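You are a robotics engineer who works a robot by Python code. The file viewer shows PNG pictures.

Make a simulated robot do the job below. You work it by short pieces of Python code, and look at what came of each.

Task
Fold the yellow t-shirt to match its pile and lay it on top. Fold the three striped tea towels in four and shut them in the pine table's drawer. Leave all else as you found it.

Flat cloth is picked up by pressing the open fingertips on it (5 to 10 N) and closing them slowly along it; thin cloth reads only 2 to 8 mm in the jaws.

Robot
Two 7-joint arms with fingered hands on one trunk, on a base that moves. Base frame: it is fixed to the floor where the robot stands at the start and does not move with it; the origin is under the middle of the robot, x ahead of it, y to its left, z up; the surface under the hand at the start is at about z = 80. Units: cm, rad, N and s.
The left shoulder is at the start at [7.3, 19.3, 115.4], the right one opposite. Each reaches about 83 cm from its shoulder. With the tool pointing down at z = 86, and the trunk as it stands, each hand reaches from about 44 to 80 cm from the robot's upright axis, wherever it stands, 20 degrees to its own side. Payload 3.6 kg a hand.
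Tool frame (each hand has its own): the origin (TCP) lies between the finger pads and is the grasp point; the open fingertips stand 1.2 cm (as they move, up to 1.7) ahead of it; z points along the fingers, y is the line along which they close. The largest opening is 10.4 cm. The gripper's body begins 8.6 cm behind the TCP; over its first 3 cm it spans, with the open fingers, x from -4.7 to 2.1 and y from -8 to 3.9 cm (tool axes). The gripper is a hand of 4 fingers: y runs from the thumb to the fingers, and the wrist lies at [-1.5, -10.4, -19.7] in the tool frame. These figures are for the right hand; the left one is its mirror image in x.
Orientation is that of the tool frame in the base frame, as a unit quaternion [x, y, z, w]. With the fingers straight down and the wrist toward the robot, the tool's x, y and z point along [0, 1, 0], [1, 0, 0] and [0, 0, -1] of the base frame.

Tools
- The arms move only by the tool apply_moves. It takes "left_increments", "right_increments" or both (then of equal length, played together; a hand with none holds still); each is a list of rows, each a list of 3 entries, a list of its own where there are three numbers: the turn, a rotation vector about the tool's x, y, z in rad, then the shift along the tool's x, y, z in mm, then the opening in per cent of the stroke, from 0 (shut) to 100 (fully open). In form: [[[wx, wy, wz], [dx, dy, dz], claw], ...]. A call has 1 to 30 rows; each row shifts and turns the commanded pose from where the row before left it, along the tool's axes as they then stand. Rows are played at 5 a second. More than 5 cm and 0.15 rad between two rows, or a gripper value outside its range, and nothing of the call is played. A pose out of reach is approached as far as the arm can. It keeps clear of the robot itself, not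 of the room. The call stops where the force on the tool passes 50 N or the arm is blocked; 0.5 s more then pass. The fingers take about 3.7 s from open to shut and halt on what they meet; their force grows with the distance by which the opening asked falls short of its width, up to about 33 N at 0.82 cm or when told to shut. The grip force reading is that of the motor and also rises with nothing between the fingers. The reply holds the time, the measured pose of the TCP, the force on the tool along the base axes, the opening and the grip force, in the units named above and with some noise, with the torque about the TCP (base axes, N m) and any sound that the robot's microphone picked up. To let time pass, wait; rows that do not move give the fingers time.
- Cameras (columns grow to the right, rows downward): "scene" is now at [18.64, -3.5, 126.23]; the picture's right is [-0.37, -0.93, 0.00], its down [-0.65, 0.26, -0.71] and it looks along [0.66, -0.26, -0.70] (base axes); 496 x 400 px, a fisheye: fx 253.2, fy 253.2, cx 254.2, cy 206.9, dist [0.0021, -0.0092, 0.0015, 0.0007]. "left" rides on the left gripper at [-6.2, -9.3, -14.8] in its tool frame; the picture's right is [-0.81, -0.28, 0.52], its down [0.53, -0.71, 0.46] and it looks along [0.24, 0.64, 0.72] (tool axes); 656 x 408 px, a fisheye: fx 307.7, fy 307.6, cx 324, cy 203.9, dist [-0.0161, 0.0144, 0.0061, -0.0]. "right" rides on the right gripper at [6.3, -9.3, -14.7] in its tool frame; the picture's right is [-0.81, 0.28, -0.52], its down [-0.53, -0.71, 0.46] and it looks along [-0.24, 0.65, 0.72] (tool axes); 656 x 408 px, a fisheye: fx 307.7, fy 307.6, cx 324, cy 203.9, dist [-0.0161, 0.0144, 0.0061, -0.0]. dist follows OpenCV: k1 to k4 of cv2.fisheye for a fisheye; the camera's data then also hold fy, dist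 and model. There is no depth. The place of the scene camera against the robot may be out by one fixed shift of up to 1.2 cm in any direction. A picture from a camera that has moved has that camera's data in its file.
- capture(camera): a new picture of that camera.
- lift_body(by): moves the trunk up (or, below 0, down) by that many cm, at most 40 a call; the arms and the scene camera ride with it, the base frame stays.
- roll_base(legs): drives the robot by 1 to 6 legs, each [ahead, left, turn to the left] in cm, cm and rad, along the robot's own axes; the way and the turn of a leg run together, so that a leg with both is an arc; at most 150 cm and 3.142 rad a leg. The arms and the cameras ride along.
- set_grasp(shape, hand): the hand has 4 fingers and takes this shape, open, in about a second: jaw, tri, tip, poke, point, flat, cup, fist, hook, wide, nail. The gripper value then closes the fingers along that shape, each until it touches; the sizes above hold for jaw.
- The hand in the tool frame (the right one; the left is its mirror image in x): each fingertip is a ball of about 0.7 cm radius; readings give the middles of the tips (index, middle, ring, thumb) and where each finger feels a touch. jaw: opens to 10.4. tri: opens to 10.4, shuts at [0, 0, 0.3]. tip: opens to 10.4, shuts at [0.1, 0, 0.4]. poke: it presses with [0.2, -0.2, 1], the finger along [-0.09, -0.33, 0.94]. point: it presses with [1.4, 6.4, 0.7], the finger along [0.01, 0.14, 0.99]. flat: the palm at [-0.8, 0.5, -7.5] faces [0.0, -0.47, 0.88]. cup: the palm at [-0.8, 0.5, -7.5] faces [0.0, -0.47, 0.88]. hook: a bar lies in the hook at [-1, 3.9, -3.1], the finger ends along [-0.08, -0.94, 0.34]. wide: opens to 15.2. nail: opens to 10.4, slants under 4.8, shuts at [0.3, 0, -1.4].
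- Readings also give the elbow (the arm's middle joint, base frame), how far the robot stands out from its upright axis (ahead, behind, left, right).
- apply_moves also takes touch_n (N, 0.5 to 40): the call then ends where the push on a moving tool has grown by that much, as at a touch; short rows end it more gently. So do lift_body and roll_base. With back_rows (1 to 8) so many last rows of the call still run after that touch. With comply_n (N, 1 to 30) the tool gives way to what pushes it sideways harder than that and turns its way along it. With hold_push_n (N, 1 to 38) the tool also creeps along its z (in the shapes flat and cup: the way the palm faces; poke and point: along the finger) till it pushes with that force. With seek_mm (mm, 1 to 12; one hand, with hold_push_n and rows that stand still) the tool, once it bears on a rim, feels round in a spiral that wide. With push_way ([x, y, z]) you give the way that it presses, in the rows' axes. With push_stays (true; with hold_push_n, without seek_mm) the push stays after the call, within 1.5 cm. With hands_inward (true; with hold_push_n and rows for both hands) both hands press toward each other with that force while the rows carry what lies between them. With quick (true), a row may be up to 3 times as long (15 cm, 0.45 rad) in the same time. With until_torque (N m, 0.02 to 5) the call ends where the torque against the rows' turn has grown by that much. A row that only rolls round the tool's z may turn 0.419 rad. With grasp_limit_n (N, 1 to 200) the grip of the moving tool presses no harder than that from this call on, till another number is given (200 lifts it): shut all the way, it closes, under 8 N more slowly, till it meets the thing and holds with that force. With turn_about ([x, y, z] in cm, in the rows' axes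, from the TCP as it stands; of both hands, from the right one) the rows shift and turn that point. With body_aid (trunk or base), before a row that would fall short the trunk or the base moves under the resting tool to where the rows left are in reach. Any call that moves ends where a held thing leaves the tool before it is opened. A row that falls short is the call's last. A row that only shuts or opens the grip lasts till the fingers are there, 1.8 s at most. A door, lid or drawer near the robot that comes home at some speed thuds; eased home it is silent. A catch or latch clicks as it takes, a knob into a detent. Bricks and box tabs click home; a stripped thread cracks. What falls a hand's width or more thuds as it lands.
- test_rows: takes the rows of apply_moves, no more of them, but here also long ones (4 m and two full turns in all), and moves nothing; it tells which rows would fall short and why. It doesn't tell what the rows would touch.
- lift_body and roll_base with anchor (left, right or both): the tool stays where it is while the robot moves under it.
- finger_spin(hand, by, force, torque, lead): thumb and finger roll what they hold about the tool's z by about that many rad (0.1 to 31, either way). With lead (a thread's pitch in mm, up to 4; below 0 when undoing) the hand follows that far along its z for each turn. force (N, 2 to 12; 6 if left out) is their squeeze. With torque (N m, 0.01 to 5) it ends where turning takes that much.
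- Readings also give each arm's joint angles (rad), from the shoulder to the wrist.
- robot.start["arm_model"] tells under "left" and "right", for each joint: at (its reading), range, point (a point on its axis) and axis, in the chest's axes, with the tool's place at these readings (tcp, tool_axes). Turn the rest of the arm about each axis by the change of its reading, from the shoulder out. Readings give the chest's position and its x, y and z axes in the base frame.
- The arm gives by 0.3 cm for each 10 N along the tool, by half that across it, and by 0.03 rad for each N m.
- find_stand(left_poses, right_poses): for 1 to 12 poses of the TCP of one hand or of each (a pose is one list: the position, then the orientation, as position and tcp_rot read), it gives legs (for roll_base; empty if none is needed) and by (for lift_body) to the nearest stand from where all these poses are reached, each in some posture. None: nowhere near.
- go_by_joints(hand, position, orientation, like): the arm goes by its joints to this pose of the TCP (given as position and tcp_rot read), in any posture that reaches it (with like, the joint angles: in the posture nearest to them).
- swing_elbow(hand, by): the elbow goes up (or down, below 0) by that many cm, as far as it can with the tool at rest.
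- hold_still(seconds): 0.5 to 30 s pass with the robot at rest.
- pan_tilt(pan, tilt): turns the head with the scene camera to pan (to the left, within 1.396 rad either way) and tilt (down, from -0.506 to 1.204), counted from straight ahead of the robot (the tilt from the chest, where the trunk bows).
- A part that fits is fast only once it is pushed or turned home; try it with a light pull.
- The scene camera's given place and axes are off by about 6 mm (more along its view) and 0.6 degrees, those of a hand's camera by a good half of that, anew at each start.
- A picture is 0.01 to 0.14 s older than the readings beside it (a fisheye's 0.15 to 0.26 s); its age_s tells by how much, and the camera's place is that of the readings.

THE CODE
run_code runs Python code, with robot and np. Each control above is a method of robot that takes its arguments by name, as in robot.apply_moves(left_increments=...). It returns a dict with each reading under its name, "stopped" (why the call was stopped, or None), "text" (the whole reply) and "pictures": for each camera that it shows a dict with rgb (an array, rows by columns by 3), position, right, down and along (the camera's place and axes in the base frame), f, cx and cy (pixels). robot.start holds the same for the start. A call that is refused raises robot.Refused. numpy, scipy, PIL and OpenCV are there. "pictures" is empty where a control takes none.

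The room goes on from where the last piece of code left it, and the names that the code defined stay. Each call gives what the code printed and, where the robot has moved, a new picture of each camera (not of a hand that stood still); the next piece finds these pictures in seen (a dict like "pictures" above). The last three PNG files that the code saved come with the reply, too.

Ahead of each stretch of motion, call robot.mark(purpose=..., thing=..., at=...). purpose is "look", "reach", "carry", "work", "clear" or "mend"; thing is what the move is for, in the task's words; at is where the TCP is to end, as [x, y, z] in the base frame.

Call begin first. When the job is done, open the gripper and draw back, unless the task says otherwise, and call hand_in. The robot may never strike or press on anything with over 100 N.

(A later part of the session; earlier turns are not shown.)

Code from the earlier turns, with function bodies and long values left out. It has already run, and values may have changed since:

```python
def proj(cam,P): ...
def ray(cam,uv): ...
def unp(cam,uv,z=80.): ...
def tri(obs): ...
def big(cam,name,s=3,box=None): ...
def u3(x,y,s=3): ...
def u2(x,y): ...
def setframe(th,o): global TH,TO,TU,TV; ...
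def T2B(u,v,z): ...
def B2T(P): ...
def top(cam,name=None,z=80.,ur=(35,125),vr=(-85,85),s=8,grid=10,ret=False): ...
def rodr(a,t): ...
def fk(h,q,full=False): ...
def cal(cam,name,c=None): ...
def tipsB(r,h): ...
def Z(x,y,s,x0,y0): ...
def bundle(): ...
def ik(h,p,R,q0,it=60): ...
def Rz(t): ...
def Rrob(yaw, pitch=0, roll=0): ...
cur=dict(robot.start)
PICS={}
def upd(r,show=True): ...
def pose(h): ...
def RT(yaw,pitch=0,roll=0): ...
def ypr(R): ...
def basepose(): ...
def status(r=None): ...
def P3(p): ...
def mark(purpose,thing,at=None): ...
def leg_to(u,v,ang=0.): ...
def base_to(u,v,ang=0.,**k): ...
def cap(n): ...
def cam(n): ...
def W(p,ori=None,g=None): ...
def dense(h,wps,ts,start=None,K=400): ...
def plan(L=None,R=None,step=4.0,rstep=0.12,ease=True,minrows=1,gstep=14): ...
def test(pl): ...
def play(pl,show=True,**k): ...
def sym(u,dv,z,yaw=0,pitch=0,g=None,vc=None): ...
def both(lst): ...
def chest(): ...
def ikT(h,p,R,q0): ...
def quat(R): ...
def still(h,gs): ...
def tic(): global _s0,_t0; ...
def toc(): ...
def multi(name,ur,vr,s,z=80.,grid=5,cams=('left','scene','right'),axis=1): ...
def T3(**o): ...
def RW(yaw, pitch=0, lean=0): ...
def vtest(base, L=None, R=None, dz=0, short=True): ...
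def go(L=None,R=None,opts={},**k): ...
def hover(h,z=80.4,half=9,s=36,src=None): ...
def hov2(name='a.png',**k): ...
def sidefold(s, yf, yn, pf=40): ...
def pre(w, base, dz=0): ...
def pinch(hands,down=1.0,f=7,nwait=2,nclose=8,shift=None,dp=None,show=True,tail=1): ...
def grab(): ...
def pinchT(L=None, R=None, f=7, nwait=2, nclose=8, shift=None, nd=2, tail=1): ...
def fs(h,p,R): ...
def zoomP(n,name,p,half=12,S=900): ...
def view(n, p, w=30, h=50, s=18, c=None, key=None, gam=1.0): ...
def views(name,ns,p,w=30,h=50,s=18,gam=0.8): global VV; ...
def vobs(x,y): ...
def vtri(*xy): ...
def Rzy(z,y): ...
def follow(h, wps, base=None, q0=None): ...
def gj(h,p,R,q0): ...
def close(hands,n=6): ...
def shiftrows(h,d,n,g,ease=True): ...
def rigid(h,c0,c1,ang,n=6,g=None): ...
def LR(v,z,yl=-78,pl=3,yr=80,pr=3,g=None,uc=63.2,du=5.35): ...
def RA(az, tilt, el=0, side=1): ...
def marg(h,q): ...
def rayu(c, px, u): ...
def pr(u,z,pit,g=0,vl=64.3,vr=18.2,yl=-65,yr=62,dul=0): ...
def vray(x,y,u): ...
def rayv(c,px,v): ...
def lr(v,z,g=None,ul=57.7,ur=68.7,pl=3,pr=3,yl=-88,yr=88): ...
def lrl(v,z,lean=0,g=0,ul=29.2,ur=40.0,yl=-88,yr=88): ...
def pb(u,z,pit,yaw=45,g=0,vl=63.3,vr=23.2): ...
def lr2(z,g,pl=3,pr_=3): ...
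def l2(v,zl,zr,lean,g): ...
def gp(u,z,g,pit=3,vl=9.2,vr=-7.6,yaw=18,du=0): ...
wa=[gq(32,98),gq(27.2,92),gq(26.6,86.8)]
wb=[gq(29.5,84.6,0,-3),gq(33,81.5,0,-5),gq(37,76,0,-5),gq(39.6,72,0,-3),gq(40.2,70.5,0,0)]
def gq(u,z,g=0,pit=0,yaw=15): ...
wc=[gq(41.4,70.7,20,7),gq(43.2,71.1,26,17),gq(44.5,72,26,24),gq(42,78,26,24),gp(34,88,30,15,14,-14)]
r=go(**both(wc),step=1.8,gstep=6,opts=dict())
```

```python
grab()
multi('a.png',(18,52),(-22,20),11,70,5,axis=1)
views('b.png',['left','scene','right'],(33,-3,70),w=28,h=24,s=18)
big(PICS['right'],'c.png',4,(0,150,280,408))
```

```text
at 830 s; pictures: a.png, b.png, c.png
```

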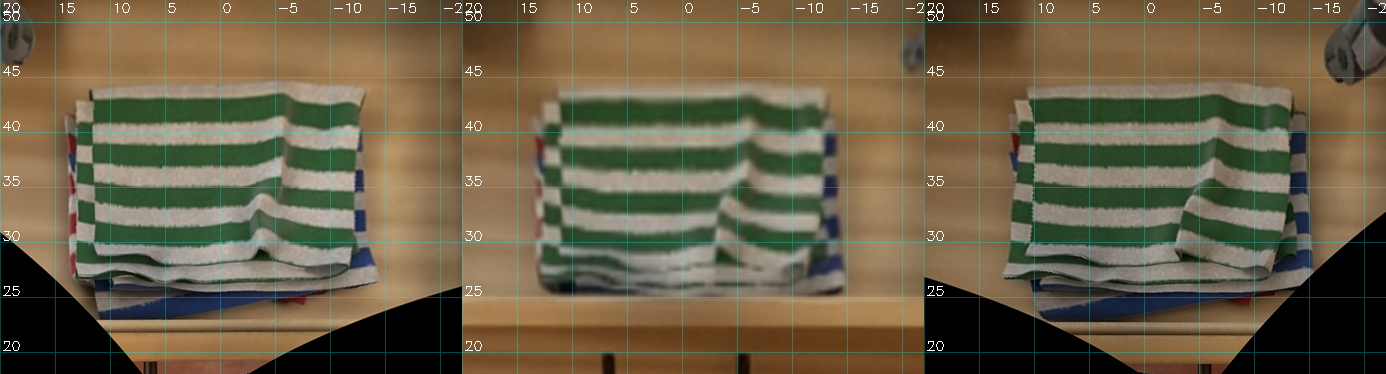

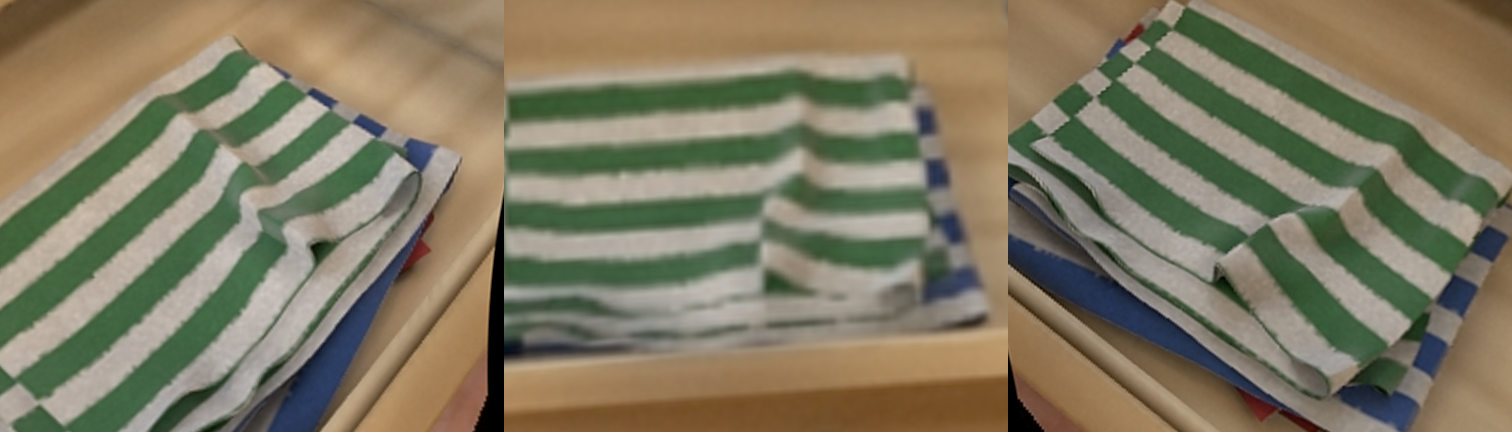

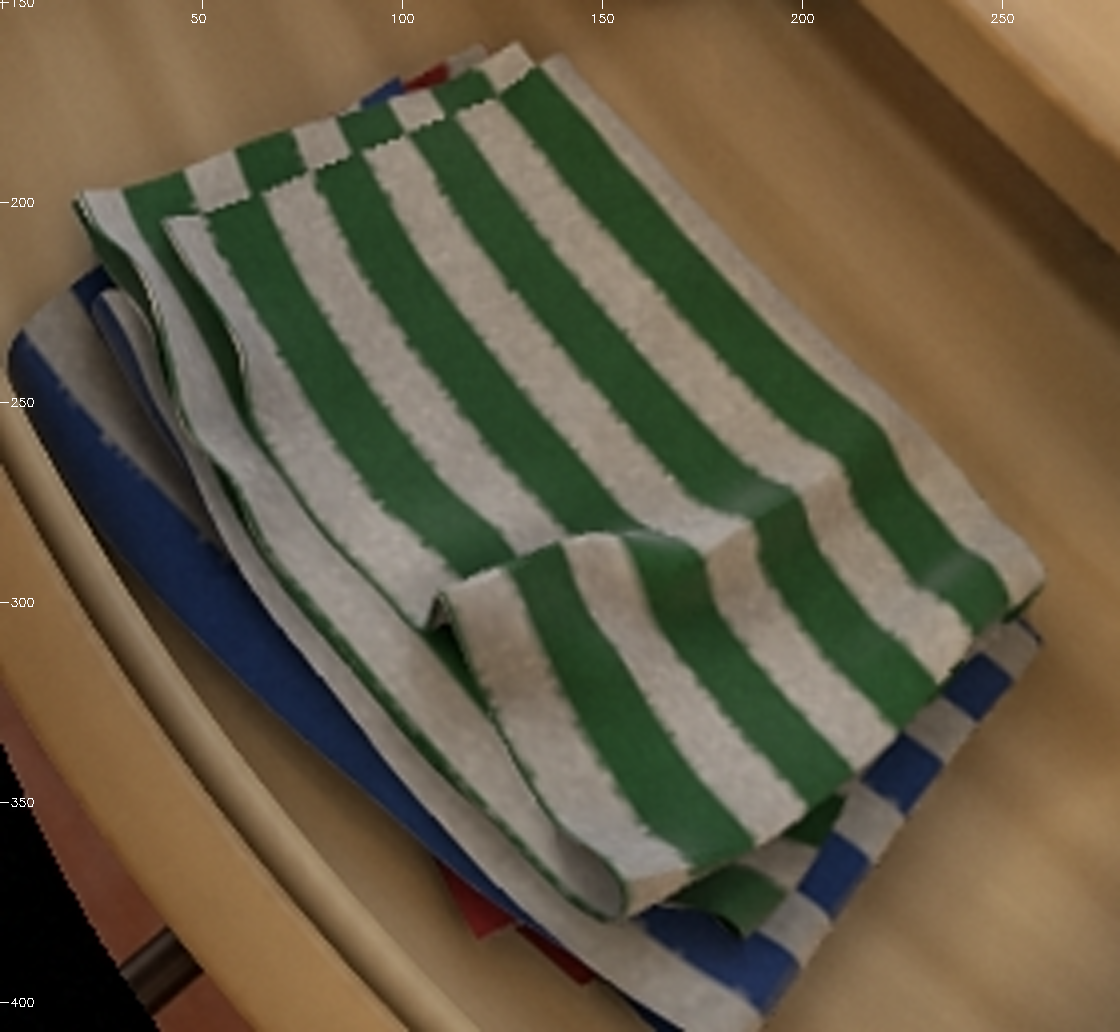

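```python
print('ridge near'); vtri((310,247),(768,272),(1222,262))
print('ridge mid'); vtri((245,190),(795,178),(1335,210))
print('loop'); vtri((415,172),(918,280),(1328,378))
print('far right'); vtri((232,38),(905,57),(1508,188))
T3(left=(471,360),right=(41,205))
T3(left=(474,390),right=(20,198))
```

```text
ridge near
[29.2 -3.3 70.5] [[-0.5, -0.4], [-0.3, -0.5], [-0.8, 1.8]]
ridge mid
[36.5 -5.7 67.7] [[-4.3, -5.0], [0.0, 1.4], [-3.3, 1.9]]
loop
[ 27.7 -11.1  70.8] [[0.2, -0.9], [-0.5, 0.5], [1.0, -0.2]]
far right
[ 43.6 -13.2  69.7] [[0.7, 0.8], [0.6, 1.1], [1.4, -3.6]]
[29.4 11.3 69.3] [[2.2, 2.1], [2.1, -1.6]]
[27.  13.  69.8] [[-0.1, -0.1], [-0.1, 0.1]]
at 830 s; pictures: none, as the robot has not moved
```

```python
top(cam('scene'),'a.png',70.9,(8,55),(-35,35),12,5)
for st in [(-19.5,0.2,0),(-19.5,8,0),(-19.5,14,0),(-22,14,0)]:
  for p0,yaw in [(45,0),(55,0),(45,20)]:
    R=[W((24,-18,88),RT(15,25),0),W((14,-15,80),RT(yaw,p0-10),0),W((15.5,-12.5,71),RT(yaw,p0),0),W((18.5,-12.5,70.5),RT(yaw,p0),0),W((35,-12.5,70.3),RT(yaw/2,65),0),W((52,-12.5,70),RT(0,76),0)]
    print(st,p0,yaw,vtest(st,R=R)[:170])
```

```text
(-19.5, 0.2, 0) 45 0 right hand would fall short: row 2, 6 (row 2: joint 4 at its end (1 is at the shoulder); short by 13.2 cm and 0.314 rad; the last pose is in reach with the trunk moved by
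(-19.5, 0.2, 0) 55 0 right hand would fall short: row 2, 6 (row 2: joint 4 at its end (1 is at the shoulder); short by 13.2 cm and 0.436 rad; the last pose is in reach with the trunk moved by
(-19.5, 0.2, 0) 45 20 right hand would fall short: row 2, 6 (row 2: joint 4 at its end (1 is at the shoulder); short by 13.1 cm and 0.192 rad; the last pose is in reach with the trunk moved by
(-19.5, 8, 0) 45 0 right hand would fall short: row 6 (row 6: joint 7 at its end (1 is at the shoulder); short by 6.7 cm and 0.087 rad; the last pose is in reach with the trunk moved by -15
(-19.5, 8, 0) 55 0 right hand would fall short: row 6 (row 6: joint 7 at its end (1 is at the shoulder); short by 6.7 cm and 0.087 rad; the last pose is in reach with the trunk moved by -15
(-19.5, 8, 0) 45 20 right hand would fall short: row 6 (row 6: joint 7 at its end (1 is at the shoulder); short by 7.4 cm and 0.122 rad; the last pose is in reach with the trunk moved by -15
(-19.5, 14, 0) 45 0 right hand would fall short: row 6 (row 6: joint 7 at its end (1 is at the shoulder); short by 8.2 cm and 0.105 rad; the last pose is in reach with the trunk moved by -15
(-19.5, 14, 0) 55 0 right hand would fall short: row 6 (row 6: joint 7 at its end (1 is at the shoulder); short by 8.2 cm and 0.105 rad; the last pose is in reach with the trunk moved by -15
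(-19.5, 14, 0) 45 20 right hand would fall short: row 6 (row 6: the arm is stretched; short by 7.9 cm and 0.122 rad; the last pose is in reach with the trunk moved by -15.0 cm; with body_aid 
(-22, 14, 0) 45 0 right hand would fall short: row 6 (row 6: joint 7 at its end (1 is at the shoulder); short by 9.9 cm and 0.122 rad; the last pose is in reach with the trunk moved by -20
(-22, 14, 0) 55 0 right hand would fall short: row 6 (row 6: joint 7 at its end (1 is at the shoulder); short by 9.9 cm and 0.122 rad; the last pose is in reach with the trunk moved by -20
(-22, 14, 0) 45 20 right hand would fall short: row 6 (row 6: the arm is stretched; short by 9.7 cm and 0.14 rad; the last pose is in reach with the trunk moved by -20.0 cm; with body_aid t
at 830 s; pictures: scene, a.png
```

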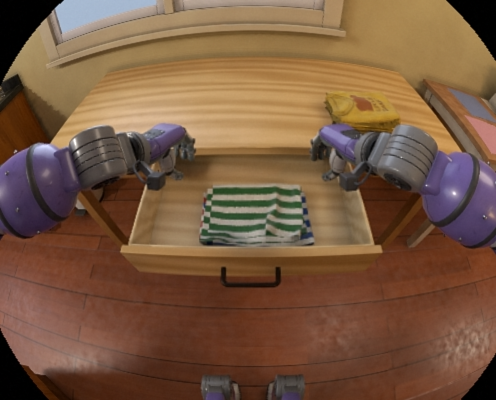

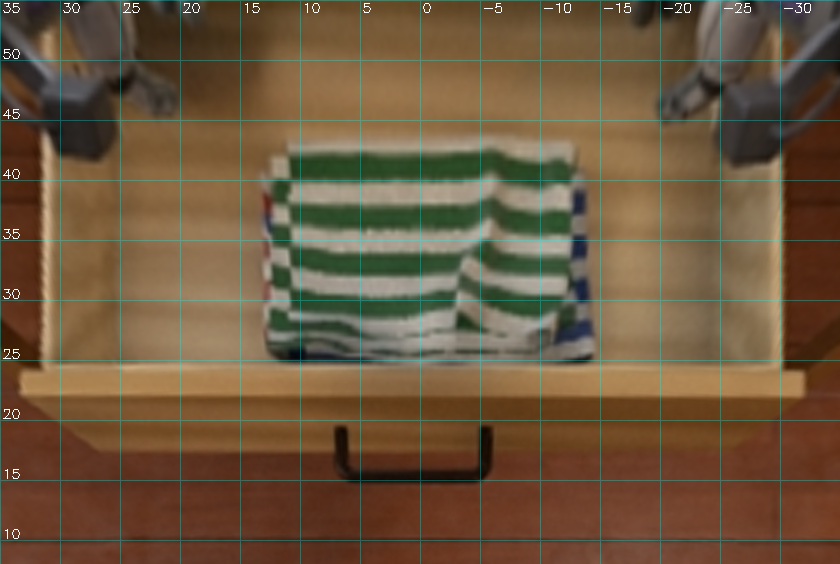

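```python
for st in [(-12,12,0),(-12,15,0),(-11,15,0),(-10,16,0),(-10,19,0)]:
  for p0,yaw,pe in [(50,0,72),(50,15,72)]:
    R=[W((24,-18,88),RT(15,25),0),W((15,-14,80),RT(yaw,p0-10),0),W((15.5,-12,71),RT(yaw,p0),0),W((18.5,-12,70.5),RT(yaw,p0),0),W((35,-12,70.3),RT(yaw/2,62),0),W((52,-12,70),RT(0,pe),0)]
    print(st,p0,yaw,vtest(st,R=R)[:150])
```

```text
(-12, 12, 0) 50 0 right hand would fall short: row 2, 6 (row 2: joint 4 at its end (1 is at the shoulder); short by 11.4 cm and 0.332 rad; another posture of the arm re
(-12, 12, 0) 50 15 every row is in reach
(-12, 15, 0) 50 0 right hand would fall short: row 6 (row 6: joint 7 at its end (1 is at the shoulder); short by 1.4 cm and 0.017 rad; the last pose is in reach with th
(-12, 15, 0) 50 15 right hand would fall short: row 6 (row 6: joint 7 at its end (1 is at the shoulder); short by 1.7 cm and 0.017 rad; the last pose is in reach with th
(-11, 15, 0) 50 0 every row is in reach
(-11, 15, 0) 50 15 every row is in reach
(-10, 16, 0) 50 0 every row is in reach
(-10, 16, 0) 50 15 every row is in reach
(-10, 19, 0) 50 0 right hand would fall short: row 6 (row 6: joint 7 at its end (1 is at the shoulder); short by 2.1 cm and 0.017 rad; another posture of the arm reache
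(-10, 19, 0) 50 15 every row is in reach
at 830 s; pictures: scene
```

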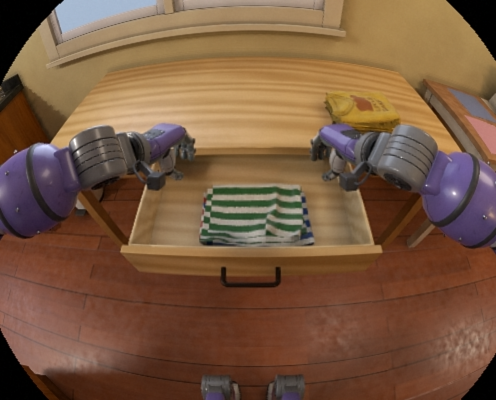

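```python
tic()
st=(-10,16.5,0)
Ra=[W((30,-12,88),RT(20,22),10),W((19,-15,84.5),RT(22,32),0),W((15.8,-14,77.5),RT(22,42),0),W((16.3,-13.5,71.5),RT(20,48),0)]
Rb=[W((18.5,-13.5,70.8),RT(20,50),0),W((35,-13.5,70.3),RT(10,62),0),W((52,-13.5,70),RT(0,72),0)]
t=vtest(st,R=Ra+Rb); print(t); assert 'short' not in t
mark('reach','drawer of the pine table',(16.3,-13.5,71.5))
r=base_to(*st); assert not r['stopped']
r=go(R=Ra,step=3.0)
toc()
```

```text
every row is in reach
  L [43.4 30.5 88.1] ypr [-18.  15.  -0.] w 3.12 gf 0.2 F [-0.1  0.1  0.2] q [1.51, 1.01, -1.27, 2.15, 0.48, -0.97, 1.02] elb [ 14.  61. 106.]
  R [43.3  2.4 88. ] ypr [18. 15.  0.] w 2.84 gf 0.0 F [-1.4 -0.5  0.6] q [1.28, 0.97, -1.0, 2.15, 0.49, -1.02, 0.87] elb [ 12. -27. 102.]
  base [-9.926 16.765  0.   ] t 832.0 chest [ -4.4  16.5 116. ]
  L [43.4 30.6 88. ] ypr [-18.  15.  -0.] w 3.12 gf 0.1 F [0.2 0.2 0.2] q [1.52, 1.01, -1.27, 2.15, 0.49, -0.97, 1.02] elb [ 14.  61. 106.]
  R [ 16.3 -13.5  71.5] ypr [20. 48.  0.] w 0.0 gf 3.4 F [-1.3 -0.   0.6] q [0.96, 1.27, -2.15, 1.76, -1.74, -1.51, 2.67] elb [  1. -32. 104.]
  base [-9.905 16.794  0.   ] t 836.5 chest [ -4.3  16.7 116. ]
wall 6 s for sim 6.7 s; now 12:27
at 837 s; pictures: scene, right, left
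```

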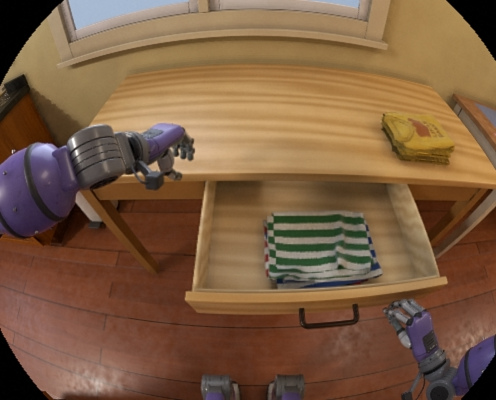

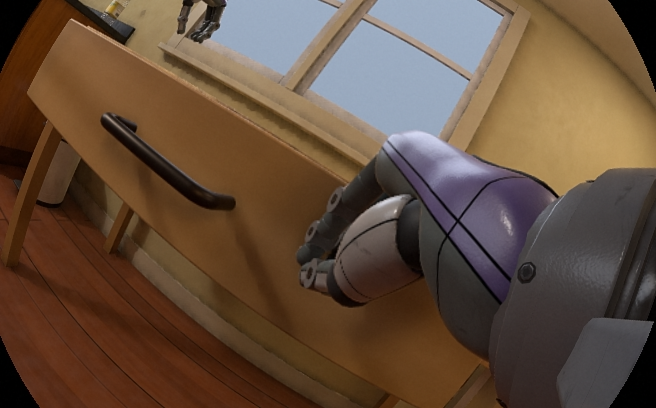

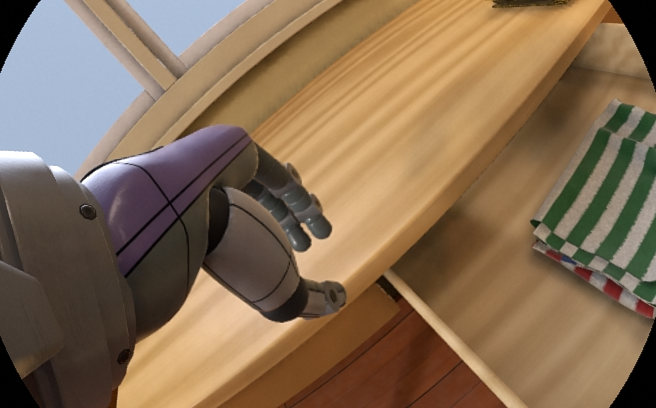

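```python
tic()
Rb=[W((18.5,-13.5,70.9),RT(20,50),0),W((33,-13.3,70.5),RT(11,62),0),W((46.5,-13,70.2),RT(2,71),0)]
t=vtest(basepose(),R=Rb+[W((52,-13,70.1),RT(0,72),0)]); print(t)
mark('work','drawer of the pine table',(50.8,-13,70.1))
r=go(R=Rb,step=1.8)
toc()
```

```text
right hand would fall short: row 4 (row 4: joint 7 at its end (1 is at the shoulder); short by 1.5 cm and 0.017 rad; another posture of the arm reaches the last pose; with body_aid the robot looks for a place from which the rows a
  L [43.4 30.6 88.1] ypr [-18.  15.  -0.] w 3.12 gf 0.0 F [ 0.1 -0.1  0.4] q [1.52, 1.01, -1.27, 2.15, 0.49, -0.97, 1.02] elb [ 14.  61. 106.]
  R [ 46.1 -13.   70.5] ypr [ 3. 72. -1.] w 0.0 gf 2.3 F [-8.8 -0.9  2.5] q [1.1, 0.65, -1.76, 0.9, -1.43, -1.45, 2.92] elb [ 12. -19.  93.]
  base [-9.905 16.794  0.   ] t 840.5 chest [ -4.4  16.7 116. ]
wall 23 s for sim 4.0 s; now 12:28
at 841 s; pictures: scene, right
```

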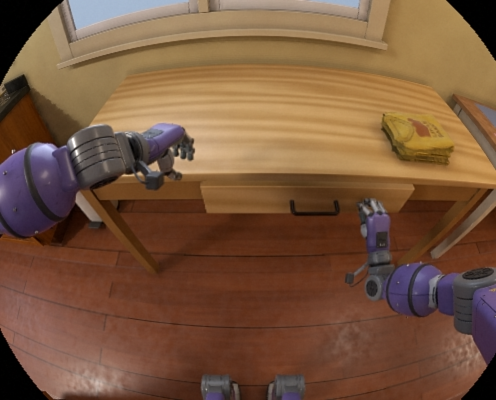

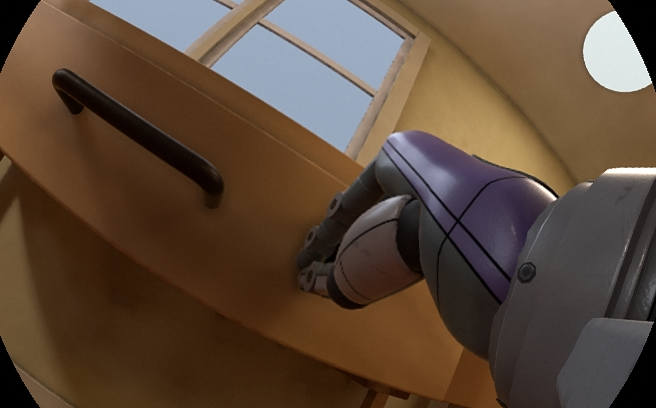

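```python
for yaw,p,z,roll in [(2,71,70.4,0),(2,68,70.4,0),(8,70,70.4,0),(14,70,70.4,0),(-6,70,70.4,0),(2,66,70.4,0),(2,70,70.4,10),(2,70,70.4,-10)]:
    print(yaw,p,z,roll,vtest(basepose(),R=[W((49,-13,z),RT(yaw,p,roll),0),W((51,-13,z),RT(yaw,p,roll),0),W((52,-13,z),RT(yaw,p,roll),0)])[:140])
```

```text
2 71 70.4 0 right hand would fall short: row 2, 3 (row 2: joint 7 at its end (1 is at the shoulder); short by 0.9 cm and 0.0 rad; another posture of the
2 68 70.4 0 every row is in reach
8 70 70.4 0 right hand would fall short: row 1, 2, 3 (row 1: joint 7 at its end (1 is at the shoulder); short by 1.3 cm and 0.052 rad; another posture o
14 70 70.4 0 right hand would fall short: row 1, 2, 3 (row 1: joint 7 at its end (1 is at the shoulder); short by 2.0 cm and 0.14 rad; the last pose is i
-6 70 70.4 0 every row is in reach
2 66 70.4 0 every row is in reach
2 70 70.4 10 right hand would fall short: row 1, 2, 3 (row 1: joint 7 at its end (1 is at the shoulder); short by 1.9 cm and 0.122 rad; the last pose is 
2 70 70.4 -10 every row is in reach
at 841 s; pictures: scene
```

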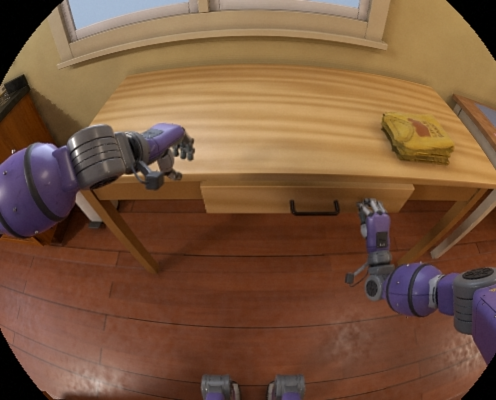

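```python
tic()
r=go(R=[W((48.5,-13,70),RT(-1,69),0),W((52.5,-13,69.8),RT(-3,68),0)],step=0.4,opts=dict(touch_n=9))
print([l for l in r['text'].split('\n') if 'sound' in l or 'heard' in l or 'stop' in l or 'touch' in l])
print(B2T(tipsB(cur,'right')).round(1))
toc()
```

```text
STOPPED: stopped in row 16 (right hand): the force on the tool changed by as much as was asked; the commanded pose now lies on the row's line, as far along as the tool got
  L [43.4 30.6 88.1] ypr [-18.  15.  -0.] w 3.12 gf 0.1 F [ 0.  -0.1  0.1] q [1.52, 1.01, -1.27, 2.15, 0.49, -0.97, 1.02] elb [ 14.  61. 106.]
  R [ 50.9 -12.9  69.7] ypr [-2. 68. -0.] w 0.06 gf 2.9 F [-7.3 -0.4  1.7] q [1.14, 0.55, -1.7, 0.74, -1.36, -1.31, 2.92] elb [ 14. -16.  92.]
  base [-9.8960e+00  1.6798e+01  1.0000e-03] t 844.2 chest [ -4.4  16.7 116. ]
['right_touch: [[0.38, 0.21, 0.73], [-0.72, 0.95, 0.83], -, -]', 'heard: thud', 'stops so far: 2', "stopped in row 16 (right hand): the force on the tool changed by as much as was asked; the commanded pose now lies on the row's line, as far along as the tool got"]
[[ 51.2 -12.3  69.8]
 [ 51.2 -14.   69.9]
 [ 50.9 -15.5  70. ]
 [ 50.7 -13.   69. ]]
wall 6 s for sim 3.7 s; now 12:28
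at 844 s; pictures: scene, right
```

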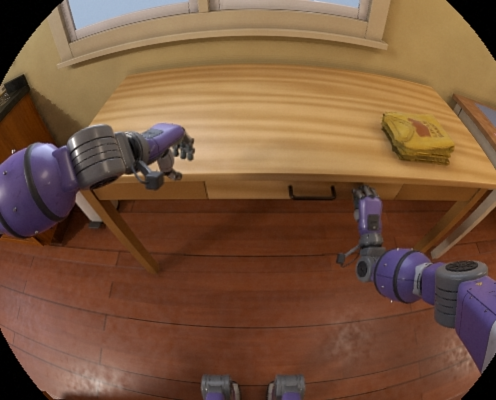

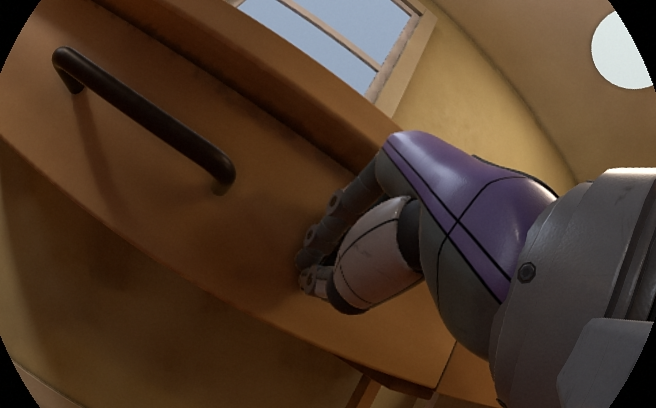

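```python
tic()
mark('clear','drawer of the pine table',(32,-15,80))
r=go(R=[W((44,-13.2,70.3),RT(-1,66),15),W((36,-14,74),RT(5,55),45),W((32,-15,80),RT(10,42),60)],step=2.8)
toc()
```

```text
L [43.4 30.6 88. ] ypr [-18.  15.  -0.] w 3.12 gf 0.1 F [ 0.2 -0.   0. ] q [1.52, 1.01, -1.27, 2.15, 0.49, -0.97, 1.02] elb [ 14.  61. 106.]
  R [ 32.2 -14.9  80.2] ypr [ 9. 42. -0.] w 5.94 gf 0.0 F [-1.2 -0.2  0.8] q [1.19, 1.5, -1.76, 2.1, -1.28, -0.93, 2.48] elb [  0. -34. 111.]
  base [-9.905 16.794  0.   ] t 846.6 chest [ -4.3  16.7 115.9]
wall 2 s for sim 2.4 s; now 12:28
at 847 s; pictures: scene, right
```

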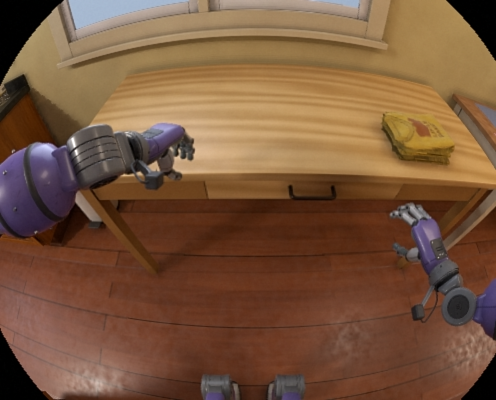

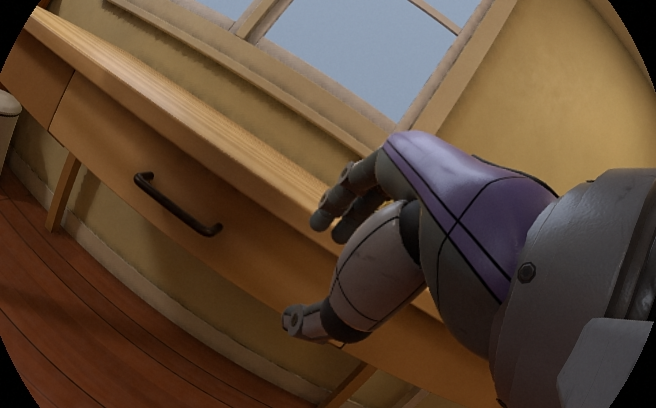

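```python
grab()
big(PICS['scene'],'a.png',2)
big(PICS['right'],'b.png',2)
views('c.png',['scene','left'],(62,-33,84),w=36,h=28,s=18)
```

```text
at 847 s; pictures: a.png, b.png, c.png
```

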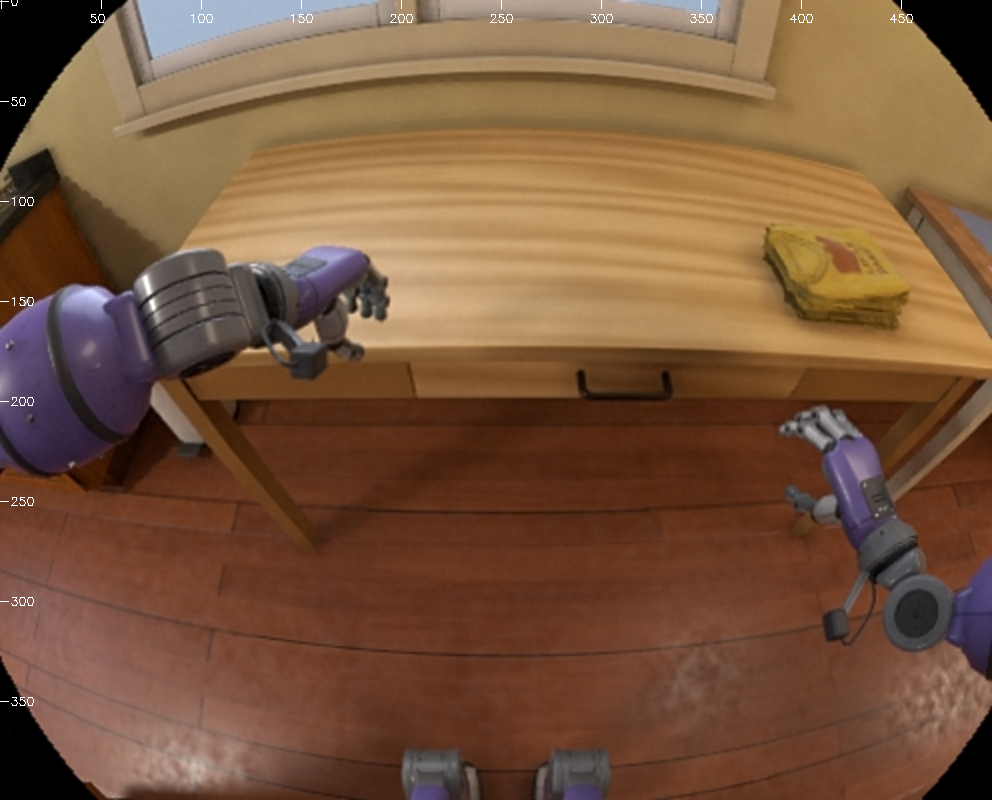

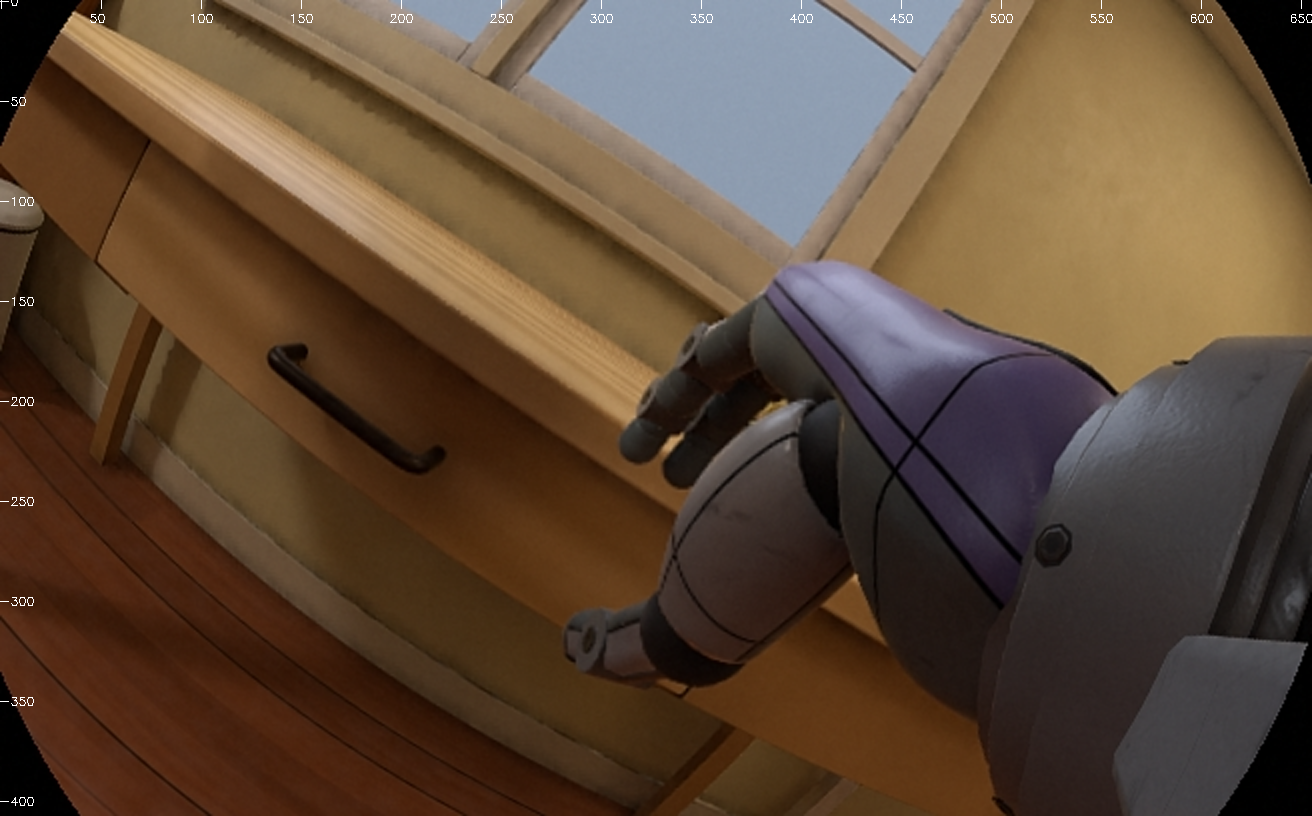

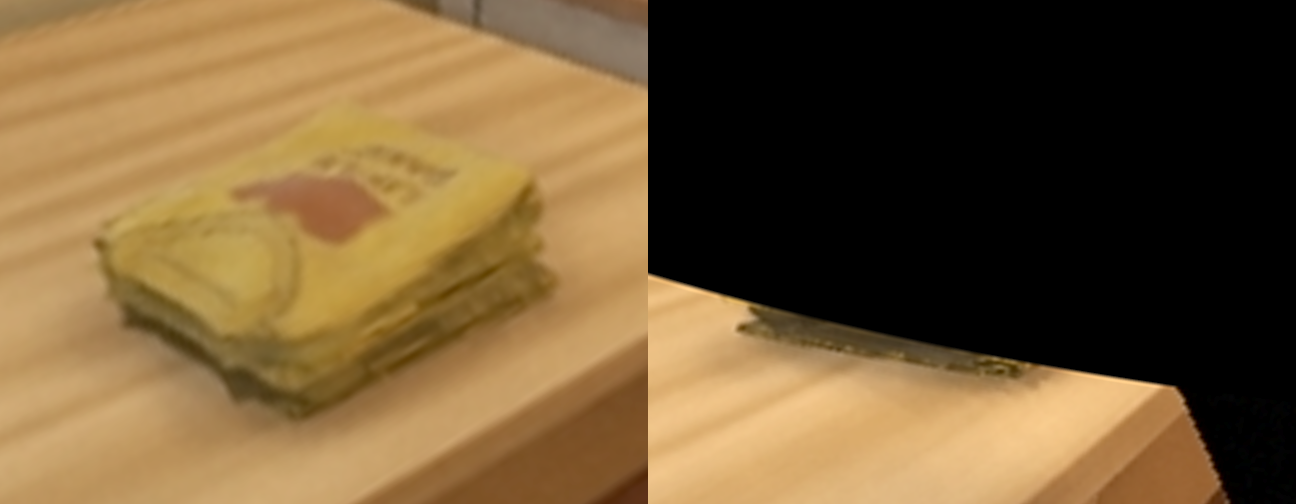

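Request:
hand_in()

```text
Handed in.
```

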